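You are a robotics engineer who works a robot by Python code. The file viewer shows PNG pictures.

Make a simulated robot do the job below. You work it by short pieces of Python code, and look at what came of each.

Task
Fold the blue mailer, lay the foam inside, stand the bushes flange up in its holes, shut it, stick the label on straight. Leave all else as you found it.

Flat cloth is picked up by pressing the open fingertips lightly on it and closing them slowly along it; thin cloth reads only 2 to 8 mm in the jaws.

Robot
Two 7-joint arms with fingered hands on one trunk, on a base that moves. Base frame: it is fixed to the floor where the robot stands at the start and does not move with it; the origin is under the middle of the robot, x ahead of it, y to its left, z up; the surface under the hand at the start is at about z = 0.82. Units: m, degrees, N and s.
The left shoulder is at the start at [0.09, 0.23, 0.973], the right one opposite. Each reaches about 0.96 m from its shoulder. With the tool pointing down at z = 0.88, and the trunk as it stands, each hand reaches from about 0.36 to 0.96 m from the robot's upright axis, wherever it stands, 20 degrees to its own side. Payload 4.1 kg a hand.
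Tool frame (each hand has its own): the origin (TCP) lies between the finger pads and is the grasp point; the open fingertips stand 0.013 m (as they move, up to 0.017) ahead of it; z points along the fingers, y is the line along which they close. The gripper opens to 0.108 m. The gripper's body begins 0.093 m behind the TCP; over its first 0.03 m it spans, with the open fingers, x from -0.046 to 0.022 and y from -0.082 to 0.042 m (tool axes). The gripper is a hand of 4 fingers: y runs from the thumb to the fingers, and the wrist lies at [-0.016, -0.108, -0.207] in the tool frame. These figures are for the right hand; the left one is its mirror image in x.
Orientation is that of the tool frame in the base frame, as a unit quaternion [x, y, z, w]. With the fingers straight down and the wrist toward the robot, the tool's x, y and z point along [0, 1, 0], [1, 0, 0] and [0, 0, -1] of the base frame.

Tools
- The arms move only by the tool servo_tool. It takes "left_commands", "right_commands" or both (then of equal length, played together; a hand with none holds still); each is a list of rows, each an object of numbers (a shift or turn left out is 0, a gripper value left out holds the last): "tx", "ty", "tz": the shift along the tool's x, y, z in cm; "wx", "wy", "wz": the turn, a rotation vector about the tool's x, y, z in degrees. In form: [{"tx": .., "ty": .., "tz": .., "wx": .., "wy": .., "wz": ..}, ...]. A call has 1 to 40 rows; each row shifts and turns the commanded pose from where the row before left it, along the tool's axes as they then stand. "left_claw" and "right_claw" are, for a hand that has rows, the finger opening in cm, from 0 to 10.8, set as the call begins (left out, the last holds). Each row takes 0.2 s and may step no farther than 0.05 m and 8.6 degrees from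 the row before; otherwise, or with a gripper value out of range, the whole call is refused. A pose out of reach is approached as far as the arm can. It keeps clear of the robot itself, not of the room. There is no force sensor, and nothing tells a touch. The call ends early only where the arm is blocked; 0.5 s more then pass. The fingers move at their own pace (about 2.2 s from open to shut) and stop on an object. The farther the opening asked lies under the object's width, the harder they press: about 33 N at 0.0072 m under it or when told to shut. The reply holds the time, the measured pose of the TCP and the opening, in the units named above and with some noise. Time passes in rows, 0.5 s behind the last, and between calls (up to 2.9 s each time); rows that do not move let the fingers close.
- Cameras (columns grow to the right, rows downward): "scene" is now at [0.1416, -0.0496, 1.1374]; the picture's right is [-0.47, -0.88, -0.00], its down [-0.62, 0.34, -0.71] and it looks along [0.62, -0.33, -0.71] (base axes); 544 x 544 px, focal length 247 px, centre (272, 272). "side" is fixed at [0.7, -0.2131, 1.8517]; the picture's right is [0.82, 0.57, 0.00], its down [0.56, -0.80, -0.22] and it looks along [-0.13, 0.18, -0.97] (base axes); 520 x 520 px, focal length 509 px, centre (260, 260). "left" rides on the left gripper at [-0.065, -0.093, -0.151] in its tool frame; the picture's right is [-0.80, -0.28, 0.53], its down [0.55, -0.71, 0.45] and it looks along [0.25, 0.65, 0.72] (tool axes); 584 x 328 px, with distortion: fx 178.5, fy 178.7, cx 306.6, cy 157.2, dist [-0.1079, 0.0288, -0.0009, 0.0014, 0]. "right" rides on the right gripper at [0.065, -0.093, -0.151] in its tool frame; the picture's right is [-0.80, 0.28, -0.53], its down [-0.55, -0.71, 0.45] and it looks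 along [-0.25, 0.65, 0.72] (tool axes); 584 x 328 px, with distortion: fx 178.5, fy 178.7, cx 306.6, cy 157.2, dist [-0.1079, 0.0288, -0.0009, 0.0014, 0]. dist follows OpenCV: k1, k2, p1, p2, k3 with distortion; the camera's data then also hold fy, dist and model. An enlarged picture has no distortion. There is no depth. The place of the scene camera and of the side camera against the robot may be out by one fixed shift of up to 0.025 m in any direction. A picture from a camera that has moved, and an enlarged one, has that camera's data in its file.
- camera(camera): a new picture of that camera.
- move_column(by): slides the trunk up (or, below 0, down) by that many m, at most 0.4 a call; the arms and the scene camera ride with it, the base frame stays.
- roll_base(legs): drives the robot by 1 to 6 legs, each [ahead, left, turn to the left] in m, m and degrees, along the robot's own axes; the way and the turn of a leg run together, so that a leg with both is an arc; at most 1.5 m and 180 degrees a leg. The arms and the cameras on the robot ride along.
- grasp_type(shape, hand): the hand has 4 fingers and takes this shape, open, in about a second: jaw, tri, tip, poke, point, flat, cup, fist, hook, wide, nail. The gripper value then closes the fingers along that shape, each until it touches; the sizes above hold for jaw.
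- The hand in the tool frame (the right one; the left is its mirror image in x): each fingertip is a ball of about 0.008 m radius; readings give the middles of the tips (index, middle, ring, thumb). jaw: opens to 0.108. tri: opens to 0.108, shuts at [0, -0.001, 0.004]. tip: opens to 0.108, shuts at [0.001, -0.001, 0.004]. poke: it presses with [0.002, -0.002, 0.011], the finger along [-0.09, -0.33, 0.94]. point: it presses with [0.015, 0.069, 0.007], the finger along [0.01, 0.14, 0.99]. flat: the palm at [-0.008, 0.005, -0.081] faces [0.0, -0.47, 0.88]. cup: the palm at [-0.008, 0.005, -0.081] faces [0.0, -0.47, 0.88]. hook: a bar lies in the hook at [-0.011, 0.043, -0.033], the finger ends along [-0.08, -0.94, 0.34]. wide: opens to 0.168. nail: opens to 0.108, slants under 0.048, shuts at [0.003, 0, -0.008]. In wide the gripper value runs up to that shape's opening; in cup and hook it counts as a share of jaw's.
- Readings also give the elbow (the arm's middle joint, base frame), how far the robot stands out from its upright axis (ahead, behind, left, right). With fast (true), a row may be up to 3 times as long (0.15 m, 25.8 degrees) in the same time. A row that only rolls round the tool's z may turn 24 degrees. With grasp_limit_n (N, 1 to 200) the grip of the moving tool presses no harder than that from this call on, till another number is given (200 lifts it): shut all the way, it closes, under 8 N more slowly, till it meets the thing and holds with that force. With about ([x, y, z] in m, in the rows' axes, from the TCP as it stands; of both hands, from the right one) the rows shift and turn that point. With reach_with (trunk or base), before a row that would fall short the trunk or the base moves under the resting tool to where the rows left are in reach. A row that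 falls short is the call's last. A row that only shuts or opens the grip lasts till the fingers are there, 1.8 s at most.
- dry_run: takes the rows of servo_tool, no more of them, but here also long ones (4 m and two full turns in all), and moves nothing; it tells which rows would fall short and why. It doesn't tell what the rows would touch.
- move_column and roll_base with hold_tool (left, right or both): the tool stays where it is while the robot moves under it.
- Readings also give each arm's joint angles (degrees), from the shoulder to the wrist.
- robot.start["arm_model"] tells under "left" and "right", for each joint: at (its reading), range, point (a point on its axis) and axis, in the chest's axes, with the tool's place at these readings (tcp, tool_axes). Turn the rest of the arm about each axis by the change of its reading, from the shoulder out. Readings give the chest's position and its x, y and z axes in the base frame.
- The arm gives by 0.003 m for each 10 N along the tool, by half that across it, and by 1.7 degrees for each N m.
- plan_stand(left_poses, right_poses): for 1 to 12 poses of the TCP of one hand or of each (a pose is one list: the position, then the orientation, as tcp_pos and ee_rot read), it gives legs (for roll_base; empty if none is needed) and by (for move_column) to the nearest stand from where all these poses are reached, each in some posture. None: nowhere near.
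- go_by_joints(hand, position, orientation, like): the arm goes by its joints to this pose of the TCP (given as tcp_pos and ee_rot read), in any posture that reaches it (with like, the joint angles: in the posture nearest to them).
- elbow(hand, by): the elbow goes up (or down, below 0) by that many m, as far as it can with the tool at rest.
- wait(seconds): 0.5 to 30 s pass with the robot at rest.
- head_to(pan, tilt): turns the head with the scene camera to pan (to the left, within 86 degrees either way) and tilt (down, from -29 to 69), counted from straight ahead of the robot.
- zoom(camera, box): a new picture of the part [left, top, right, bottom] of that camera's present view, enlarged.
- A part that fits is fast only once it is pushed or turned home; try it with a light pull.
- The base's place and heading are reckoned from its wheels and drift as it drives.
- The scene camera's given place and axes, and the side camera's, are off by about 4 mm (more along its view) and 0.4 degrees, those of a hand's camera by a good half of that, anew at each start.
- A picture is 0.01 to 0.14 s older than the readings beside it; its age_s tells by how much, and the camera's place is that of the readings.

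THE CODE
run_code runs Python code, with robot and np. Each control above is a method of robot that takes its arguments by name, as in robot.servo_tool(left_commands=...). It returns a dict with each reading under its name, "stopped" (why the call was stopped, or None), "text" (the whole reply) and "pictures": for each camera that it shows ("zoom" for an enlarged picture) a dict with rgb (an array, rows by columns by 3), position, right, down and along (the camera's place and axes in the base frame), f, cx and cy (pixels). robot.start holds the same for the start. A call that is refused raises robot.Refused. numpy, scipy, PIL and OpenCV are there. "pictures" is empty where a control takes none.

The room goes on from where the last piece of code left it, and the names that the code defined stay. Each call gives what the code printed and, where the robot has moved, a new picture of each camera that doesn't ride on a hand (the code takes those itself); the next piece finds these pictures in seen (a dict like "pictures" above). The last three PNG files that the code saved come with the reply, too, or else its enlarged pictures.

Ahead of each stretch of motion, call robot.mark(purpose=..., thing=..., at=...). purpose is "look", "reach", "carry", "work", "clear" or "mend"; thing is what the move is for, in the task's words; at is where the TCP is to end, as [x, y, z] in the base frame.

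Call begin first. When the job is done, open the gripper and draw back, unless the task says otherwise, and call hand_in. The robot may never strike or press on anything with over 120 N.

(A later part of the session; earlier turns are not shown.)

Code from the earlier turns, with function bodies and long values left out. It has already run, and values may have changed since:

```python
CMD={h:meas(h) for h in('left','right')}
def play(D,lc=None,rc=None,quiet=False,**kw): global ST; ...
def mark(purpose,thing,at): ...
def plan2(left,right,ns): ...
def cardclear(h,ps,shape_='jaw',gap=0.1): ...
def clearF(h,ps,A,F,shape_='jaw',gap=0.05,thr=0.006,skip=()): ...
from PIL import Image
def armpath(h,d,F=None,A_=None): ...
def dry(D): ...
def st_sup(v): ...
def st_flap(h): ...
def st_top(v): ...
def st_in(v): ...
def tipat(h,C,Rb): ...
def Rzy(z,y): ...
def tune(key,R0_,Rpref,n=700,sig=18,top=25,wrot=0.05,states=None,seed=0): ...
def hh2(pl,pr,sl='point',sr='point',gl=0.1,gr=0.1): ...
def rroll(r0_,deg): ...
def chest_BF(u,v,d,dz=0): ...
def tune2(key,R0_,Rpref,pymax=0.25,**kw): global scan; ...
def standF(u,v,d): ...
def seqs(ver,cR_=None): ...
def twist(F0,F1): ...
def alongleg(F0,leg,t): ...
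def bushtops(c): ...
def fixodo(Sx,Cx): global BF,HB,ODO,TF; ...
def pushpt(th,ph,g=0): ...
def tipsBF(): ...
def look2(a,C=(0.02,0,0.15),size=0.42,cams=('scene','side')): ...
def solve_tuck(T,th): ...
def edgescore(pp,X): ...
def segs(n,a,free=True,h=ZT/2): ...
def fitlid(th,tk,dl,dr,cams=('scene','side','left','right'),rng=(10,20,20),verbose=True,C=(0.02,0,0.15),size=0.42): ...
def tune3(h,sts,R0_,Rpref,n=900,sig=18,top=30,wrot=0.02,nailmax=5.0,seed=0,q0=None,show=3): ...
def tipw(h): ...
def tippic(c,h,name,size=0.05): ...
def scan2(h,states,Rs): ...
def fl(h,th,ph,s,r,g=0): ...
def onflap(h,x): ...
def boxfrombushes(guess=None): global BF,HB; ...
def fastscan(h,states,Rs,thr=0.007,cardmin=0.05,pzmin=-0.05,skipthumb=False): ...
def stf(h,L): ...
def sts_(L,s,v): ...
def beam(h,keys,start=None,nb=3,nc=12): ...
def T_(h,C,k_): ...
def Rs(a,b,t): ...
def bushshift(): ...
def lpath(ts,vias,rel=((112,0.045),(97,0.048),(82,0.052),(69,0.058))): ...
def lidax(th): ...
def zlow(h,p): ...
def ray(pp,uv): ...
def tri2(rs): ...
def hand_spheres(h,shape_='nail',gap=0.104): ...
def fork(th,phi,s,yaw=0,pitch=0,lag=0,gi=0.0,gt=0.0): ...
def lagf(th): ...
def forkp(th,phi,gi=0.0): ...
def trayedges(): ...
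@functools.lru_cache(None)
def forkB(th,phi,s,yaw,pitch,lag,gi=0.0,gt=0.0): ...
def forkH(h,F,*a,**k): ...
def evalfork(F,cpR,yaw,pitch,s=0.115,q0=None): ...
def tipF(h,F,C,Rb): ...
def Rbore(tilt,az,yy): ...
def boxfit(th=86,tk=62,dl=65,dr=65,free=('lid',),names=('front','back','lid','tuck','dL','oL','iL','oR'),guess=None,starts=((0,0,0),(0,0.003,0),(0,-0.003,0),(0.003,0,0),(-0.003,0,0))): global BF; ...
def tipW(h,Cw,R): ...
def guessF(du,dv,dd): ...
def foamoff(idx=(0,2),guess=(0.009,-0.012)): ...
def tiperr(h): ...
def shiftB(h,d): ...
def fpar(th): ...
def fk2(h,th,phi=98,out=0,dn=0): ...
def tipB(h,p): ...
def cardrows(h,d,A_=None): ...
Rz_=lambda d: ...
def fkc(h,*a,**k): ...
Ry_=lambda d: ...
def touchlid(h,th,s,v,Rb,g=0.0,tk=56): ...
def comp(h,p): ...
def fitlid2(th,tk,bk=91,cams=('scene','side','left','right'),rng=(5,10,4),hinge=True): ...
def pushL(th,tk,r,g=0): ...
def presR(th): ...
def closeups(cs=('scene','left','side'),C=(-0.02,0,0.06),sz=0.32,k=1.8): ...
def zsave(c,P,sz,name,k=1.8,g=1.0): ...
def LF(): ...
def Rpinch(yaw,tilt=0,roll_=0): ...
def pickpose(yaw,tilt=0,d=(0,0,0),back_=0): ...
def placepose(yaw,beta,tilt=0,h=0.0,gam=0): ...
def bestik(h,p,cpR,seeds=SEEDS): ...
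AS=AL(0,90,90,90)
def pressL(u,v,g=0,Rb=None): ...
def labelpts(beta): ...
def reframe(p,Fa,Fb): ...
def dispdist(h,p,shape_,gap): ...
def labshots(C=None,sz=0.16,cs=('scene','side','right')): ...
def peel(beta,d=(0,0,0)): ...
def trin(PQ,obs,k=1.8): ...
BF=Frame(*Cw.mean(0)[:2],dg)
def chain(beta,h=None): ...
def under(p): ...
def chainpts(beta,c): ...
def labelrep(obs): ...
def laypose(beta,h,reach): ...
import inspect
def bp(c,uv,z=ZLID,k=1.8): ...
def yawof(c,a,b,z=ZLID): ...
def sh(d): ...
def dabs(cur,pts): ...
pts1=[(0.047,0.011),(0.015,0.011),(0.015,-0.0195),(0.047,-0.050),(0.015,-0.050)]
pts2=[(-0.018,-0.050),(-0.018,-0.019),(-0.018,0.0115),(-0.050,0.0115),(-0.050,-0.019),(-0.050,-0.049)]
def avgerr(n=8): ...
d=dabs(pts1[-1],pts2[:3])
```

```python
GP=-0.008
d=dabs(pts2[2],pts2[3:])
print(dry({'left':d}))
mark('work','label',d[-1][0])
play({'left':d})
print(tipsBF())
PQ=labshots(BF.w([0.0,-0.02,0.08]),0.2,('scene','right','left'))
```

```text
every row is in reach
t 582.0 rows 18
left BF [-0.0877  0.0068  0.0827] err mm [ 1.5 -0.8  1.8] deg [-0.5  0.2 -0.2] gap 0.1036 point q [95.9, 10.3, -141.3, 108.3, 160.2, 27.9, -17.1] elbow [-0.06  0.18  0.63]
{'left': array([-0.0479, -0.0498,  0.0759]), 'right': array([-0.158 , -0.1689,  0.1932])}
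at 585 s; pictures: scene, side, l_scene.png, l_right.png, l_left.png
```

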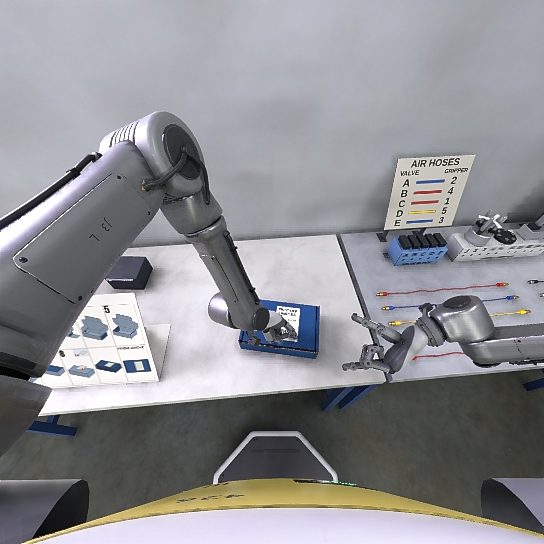

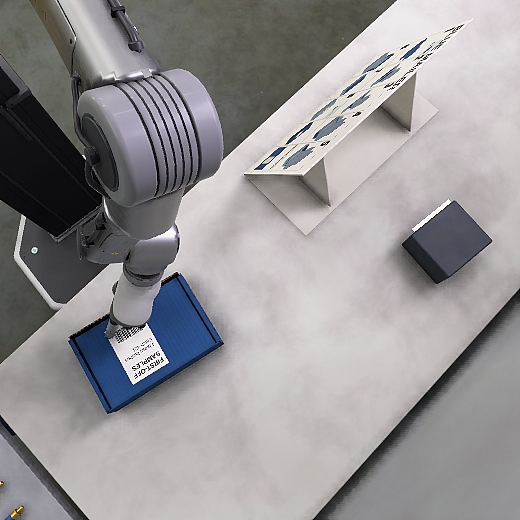

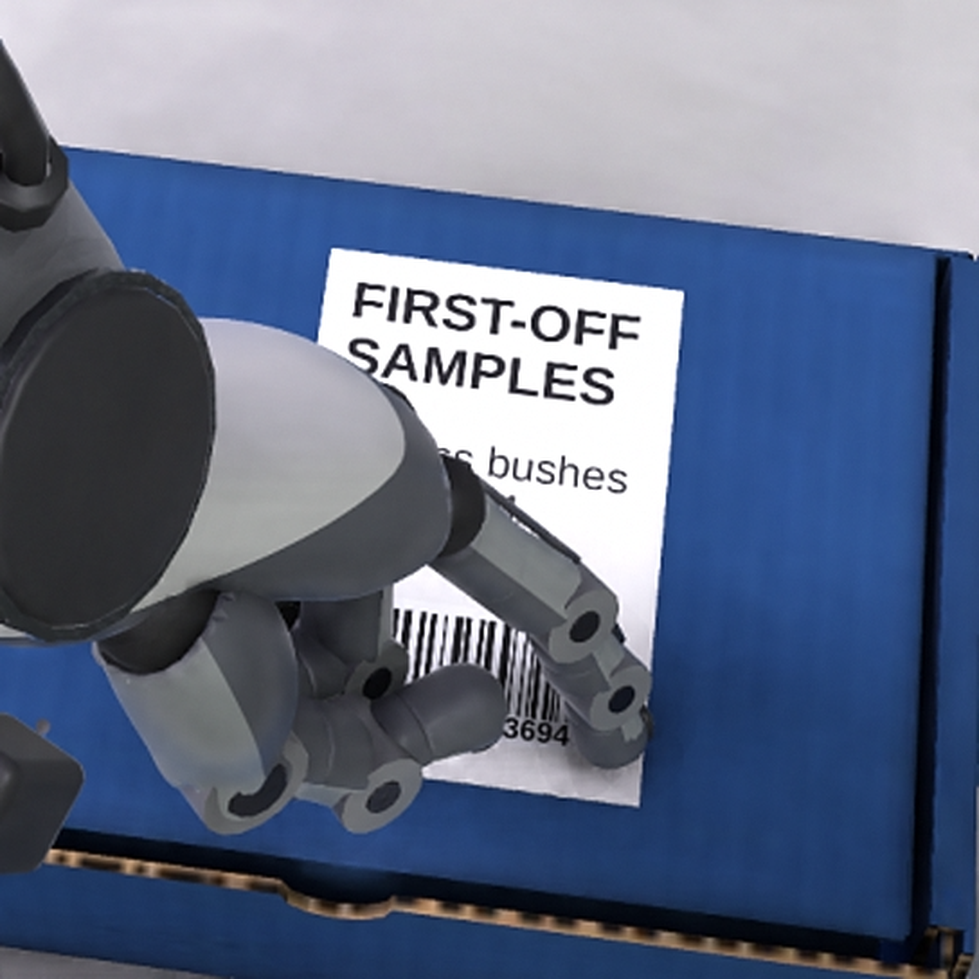

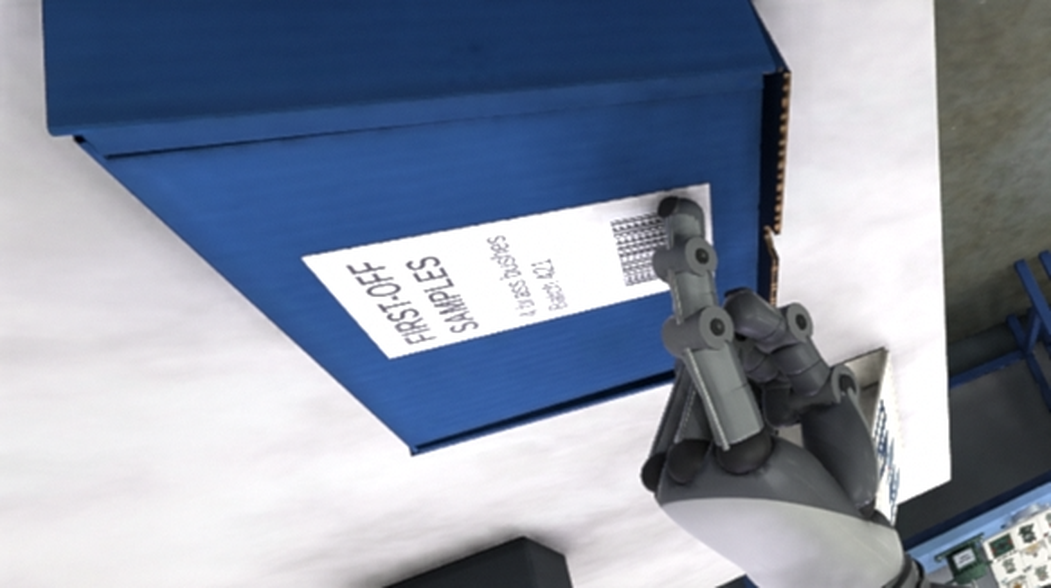

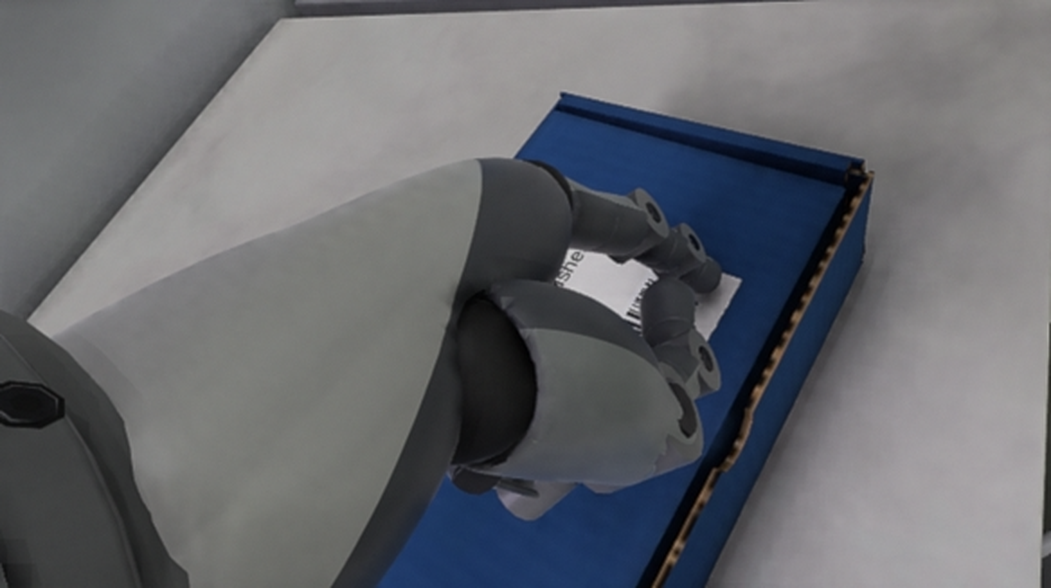

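```python
GP=-0.008
pts3=[(-0.002,-0.049),(-0.002,-0.019),(-0.002,0.011)]
d=dabs(pts2[-1],pts3)
print(dry({'left':d}))
mark('work','label',d[-1][0])
play({'left':d})
print(tipsBF())
W=[pressL(-0.002,0.011,0.012),pressL(0.0,0.03,0.07),pressL(0.01,0.09,0.17)]
D=plan2(W,None,[2,3,5])
print(dry(D),armpath('left',D['left'],A_=AS),min(cardrows('left',D['left'],AS)),cardclear('left',W[-1],'jaw',0.108))
```

```text
every row is in reach
t 591.5 rows 18
left BF [-0.0386  0.0659  0.0837] err mm [ 2.7 -1.7  2.8] deg [-1.  -0.1  0. ] gap 0.1036 point q [92.6, 20.9, -140.7, 103.9, 148.4, 19.2, -15.2] elbow [-0.07  0.25  0.62]
{'left': array([0.0012, 0.011 , 0.0778]), 'right': array([-0.1581, -0.1684,  0.1929])}
every row is in reach {'card': 137, 'lid': 125, 'margin': (6, 3), 'err': np.float64(0.0), 'q': [111.0, 44.0, -140.0, 120.0, 145.0, 4.0, -15.0], 'steps': (np.float64(0.0253), np.float64(0.0)), 'n': 10} 137 164
at 592 s; pictures: scene, side
```

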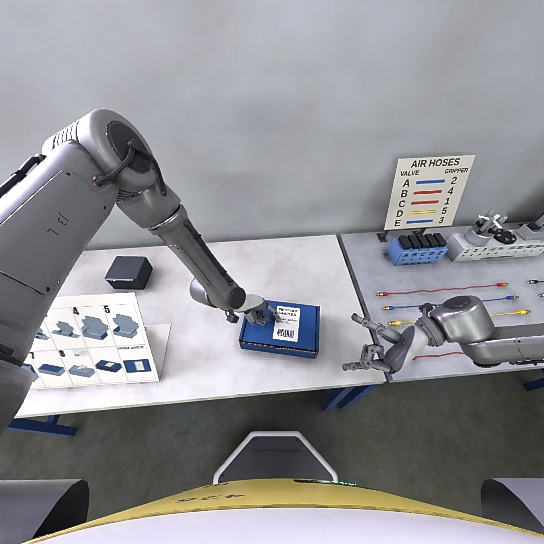

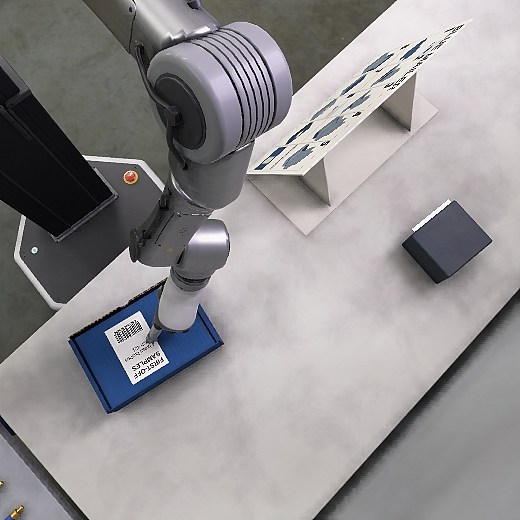

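```python
mark('clear','label',W[-1][0])
play(D)
r=robot.grasp_type(shape='jaw',hand='left'); print(r['stopped'],r['left_finger_gap'],r['right_finger_gap'])
PQ=labshots(BF.w([0.0,0.0,0.06]),0.3,('scene','side','right'))
```

```text
t 595.0 rows 10
left BF [-0.0281  0.1468  0.2591] err mm [1.2 0.2 0.2] deg [-0.1  0.2 -0.2] gap 0.0 point q [111.3, 43.7, -140.0, 120.3, 145.7, 4.4, -15.6] elbow [-0.13  0.35  0.78]
None 0.1018 0.1016
at 599 s; pictures: scene, side, l_scene.png, l_side.png, l_right.png
```

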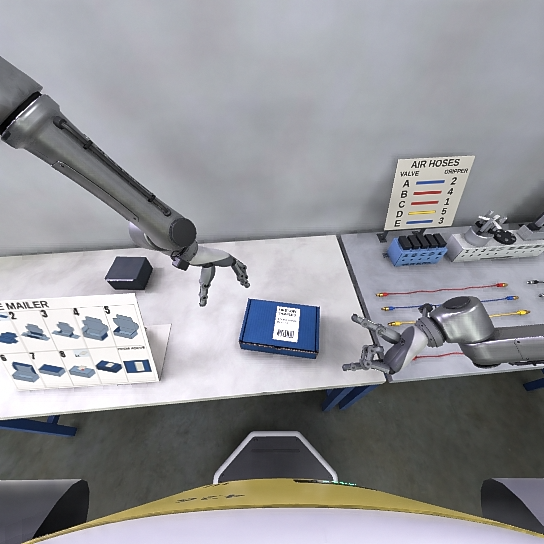

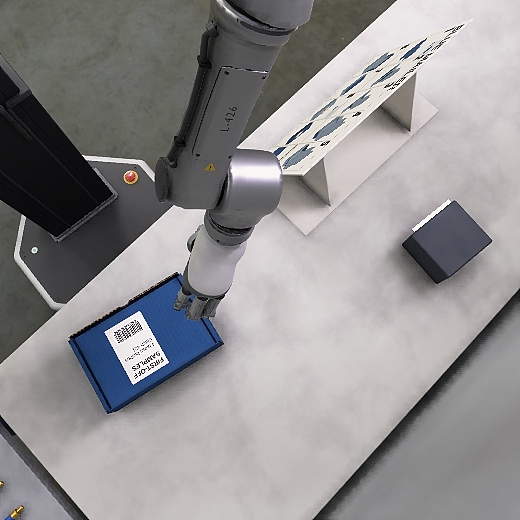

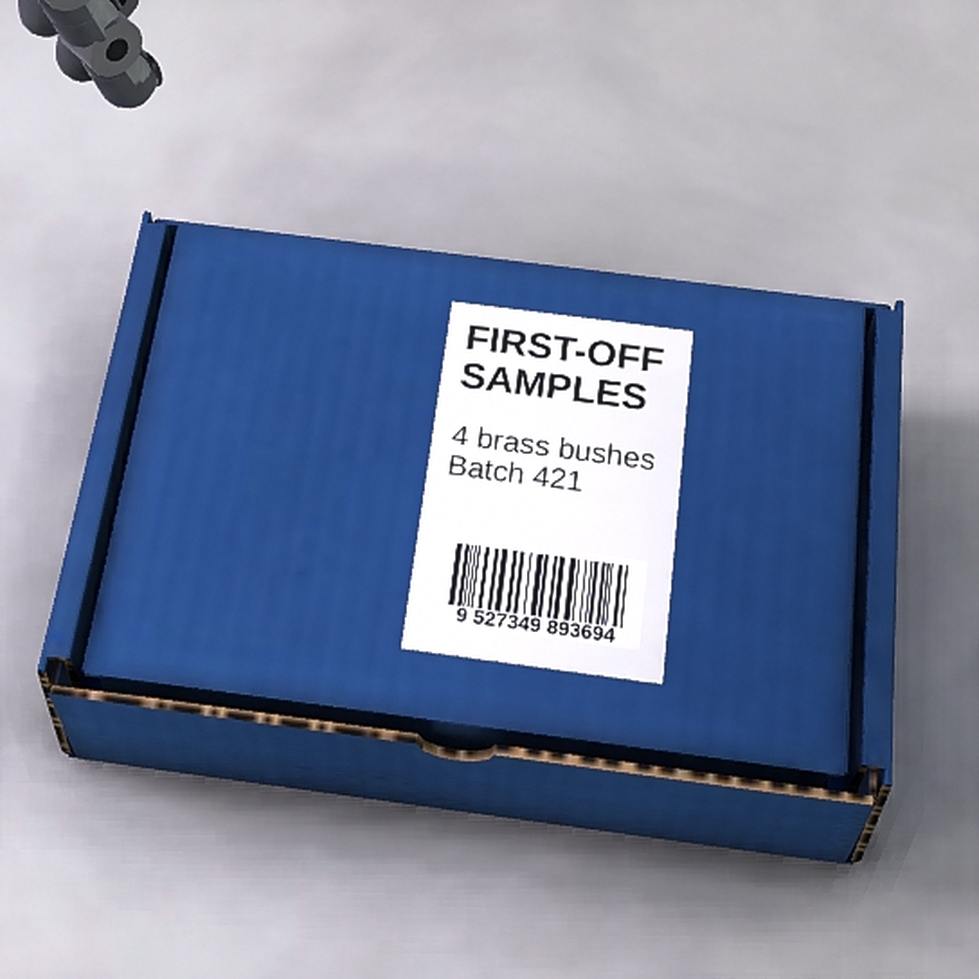

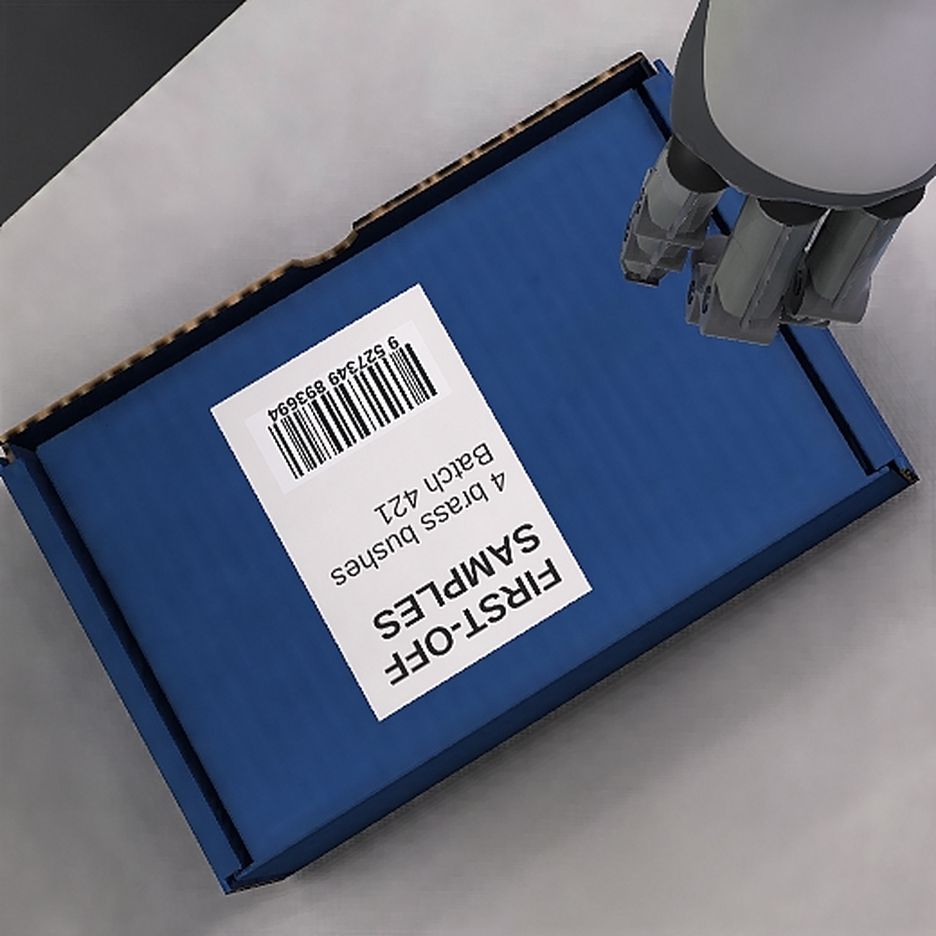

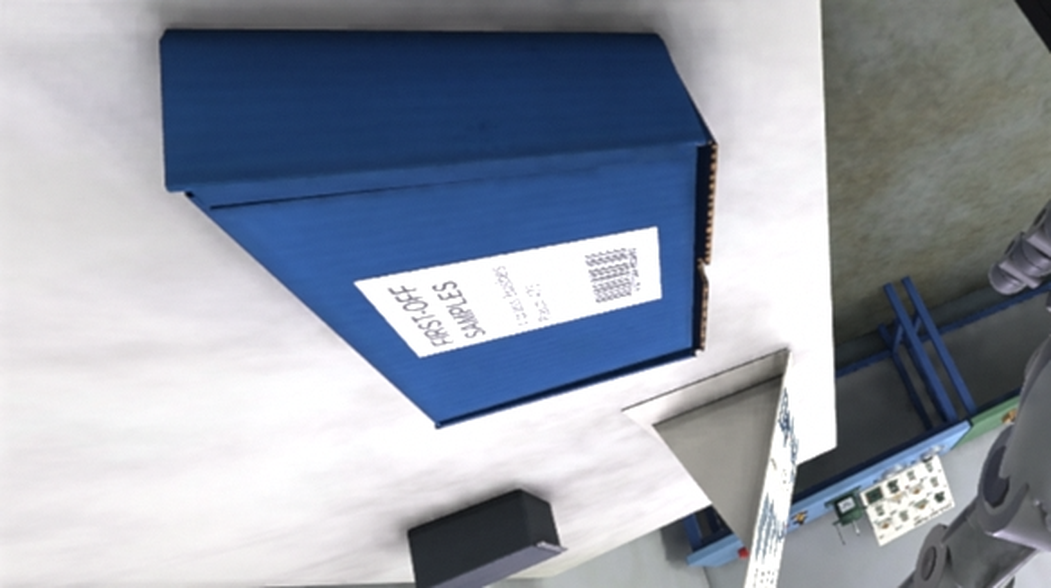

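```python
C=labelrep(dict(farL=dict(scene=(452,301),side=(593,589),right=(420,357)),farR=dict(scene=(693,331),side=(380,721),right=(355,282)),nearL=dict(scene=(401,648),side=(420,283),right=(661,297)),nearR=dict(scene=(663,684),side=(210,408),right=(657,227))))
for nm,a,b in (('label far',(593,589),(380,721)),('label near',(420,283),(210,408)),('label L',(593,589),(420,283)),('label R',(380,721),(210,408)),('lid front',(634,88),(36,446)),('lid R',(36,446),(250,858))):
    print(nm,yawof('side',a,b,0.071))
print('lid back',yawof('scene',(178,224),(866,306)))
a=robot.start['pictures']['side']['rgb']; b=robot.camera(camera='side')['pictures']['side']['rgb']
Image.fromarray(np.hstack([a,b]).astype(np.uint8)).resize((1560,780),Image.LANCZOS).save('cmp.png')
z=robot.zoom(camera='scene',box=[0,270,170,420])['pictures']['zoom']['rgb']; Image.fromarray(z.astype(np.uint8)).resize((z.shape[1]*2,z.shape[0]*2),Image.LANCZOS).save('card.png')
a=robot.start['pictures']['scene']['rgb']; b=robot.camera(camera='scene')['pictures']['scene']['rgb']
Image.fromarray(np.hstack([a,b]).astype(np.uint8)).resize((1632,816),Image.LANCZOS).save('cmp2.png')
```

```text
farL [0.0562 0.0173 0.0723] [0.0005 0.0005 0.0004]
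farR [ 0.0551 -0.0588  0.0721] [0.0005 0.0006 0.0004]
nearL [-0.0578  0.0191  0.0683] [0.0005 0.0005 0.0004]
nearR [-0.0589 -0.0571  0.0685] [0.0004 0.0008 0.0006]
farL edge yaw -0.81 roll 0.11 mid [ 0.0556 -0.0207  0.0722]
nearL edge yaw -0.86 roll -0.18 mid [-0.0584 -0.019   0.0684]
farL side yaw -0.86
farR side yaw -0.83
label far (np.float64(-0.85), array([0.0555, 0.017 , 0.071 ]), array([ 0.0544, -0.0592,  0.071 ]))
label near (np.float64(-1.13), array([-0.0577,  0.0193,  0.071 ]), array([-0.0592, -0.0568,  0.071 ]))
label L (np.float64(-1.15), array([0.0555, 0.017 , 0.071 ]), array([-0.0577,  0.0193,  0.071 ]))
label R (np.float64(-1.23), array([ 0.0544, -0.0592,  0.071 ]), array([-0.0592, -0.0568,  0.071 ]))
lid front (np.float64(-0.85), array([-0.0753,  0.1096,  0.071 ]), array([-0.0785, -0.109 ,  0.071 ]))
lid R (np.float64(-1.64), array([-0.0785, -0.109 ,  0.071 ]), array([ 0.0684, -0.1132,  0.071 ]))
lid back (np.float64(-0.66), array([0.0729, 0.1084, 0.0735]), array([ 0.0704, -0.1117,  0.0735]))
at 603 s; pictures: cmp.png, card.png, cmp2.png
```

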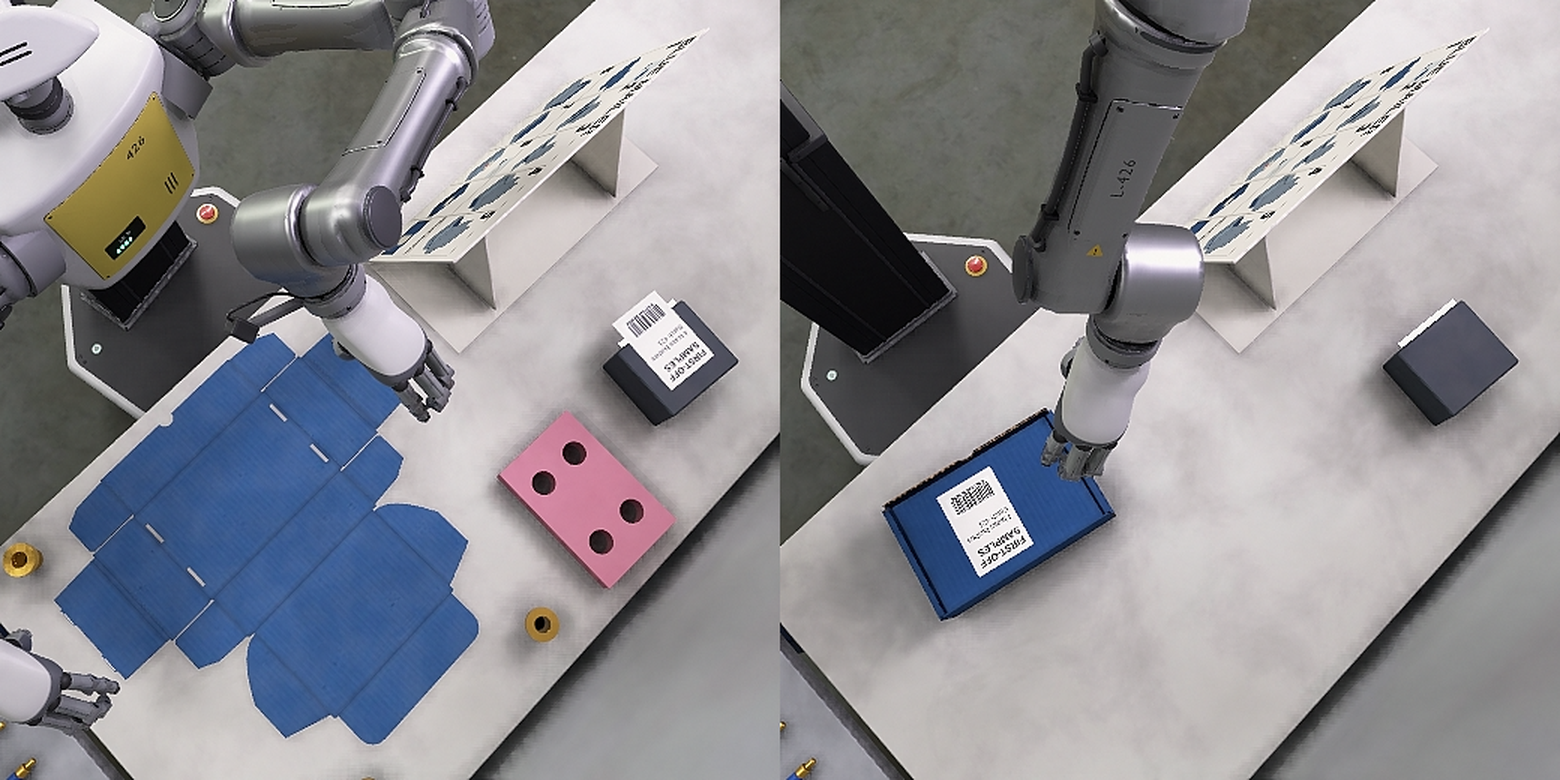

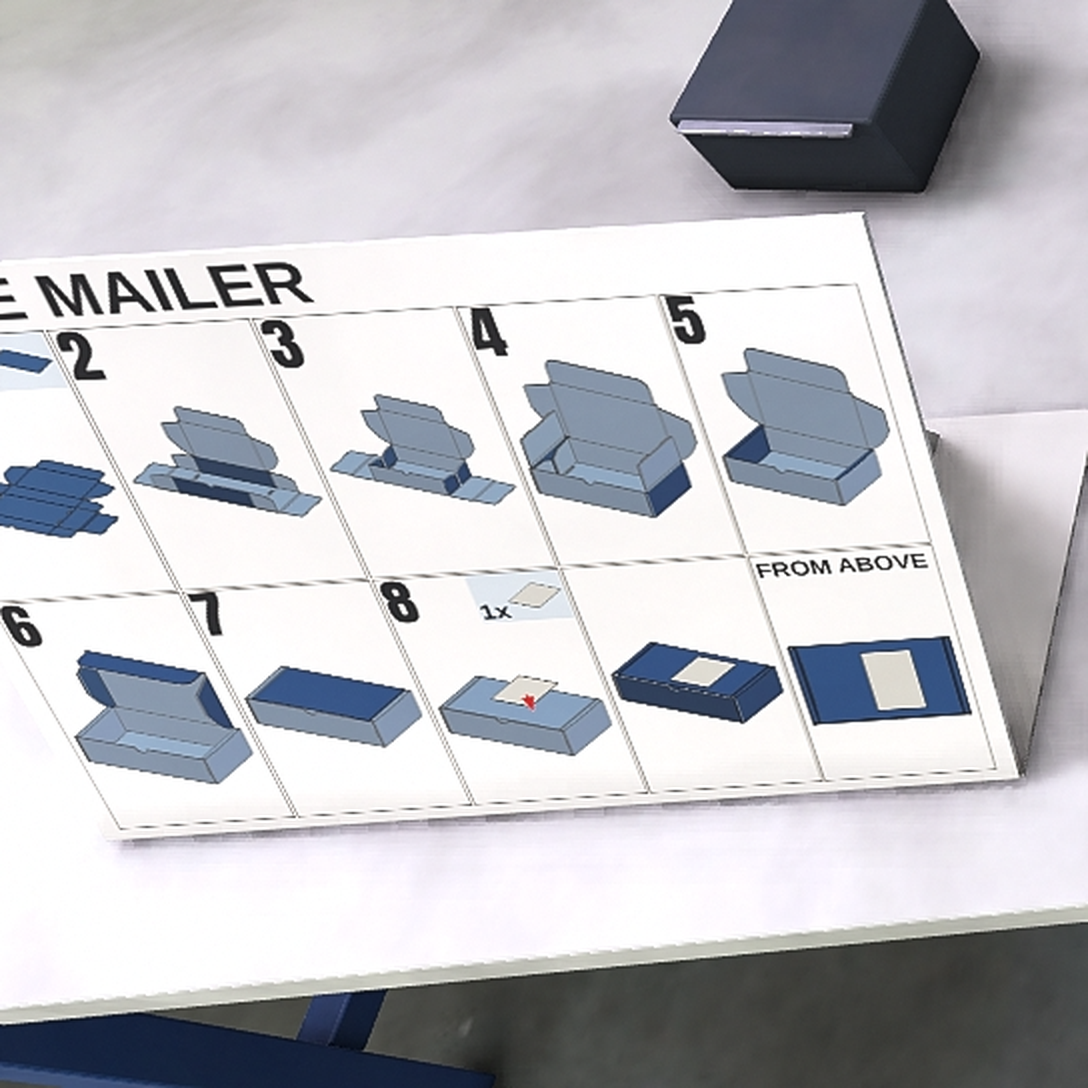

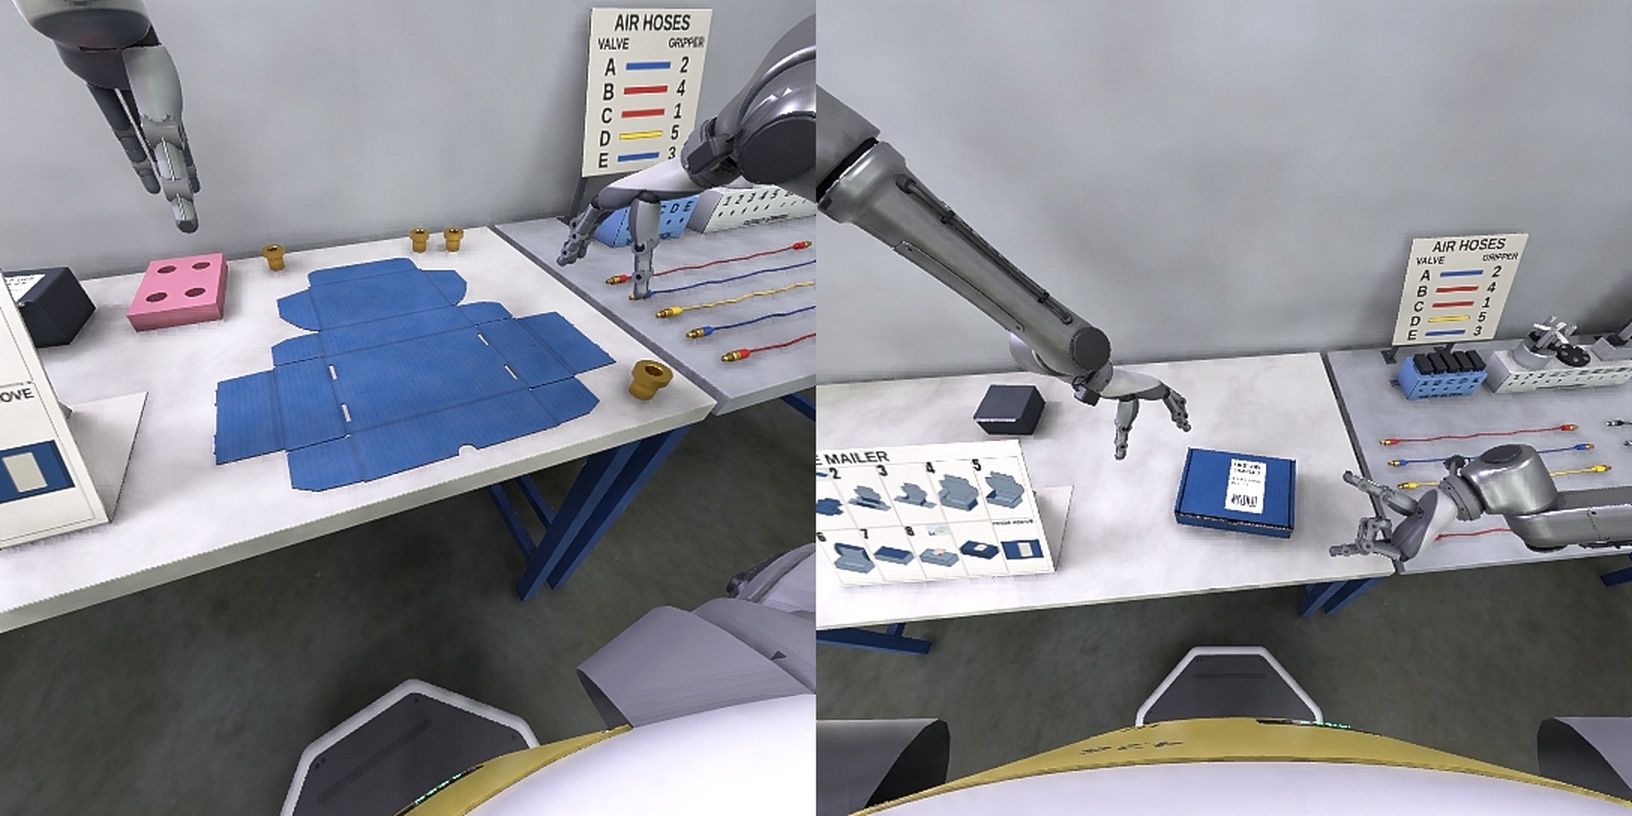

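Request:
hand_in()

```text
Handed in.
```

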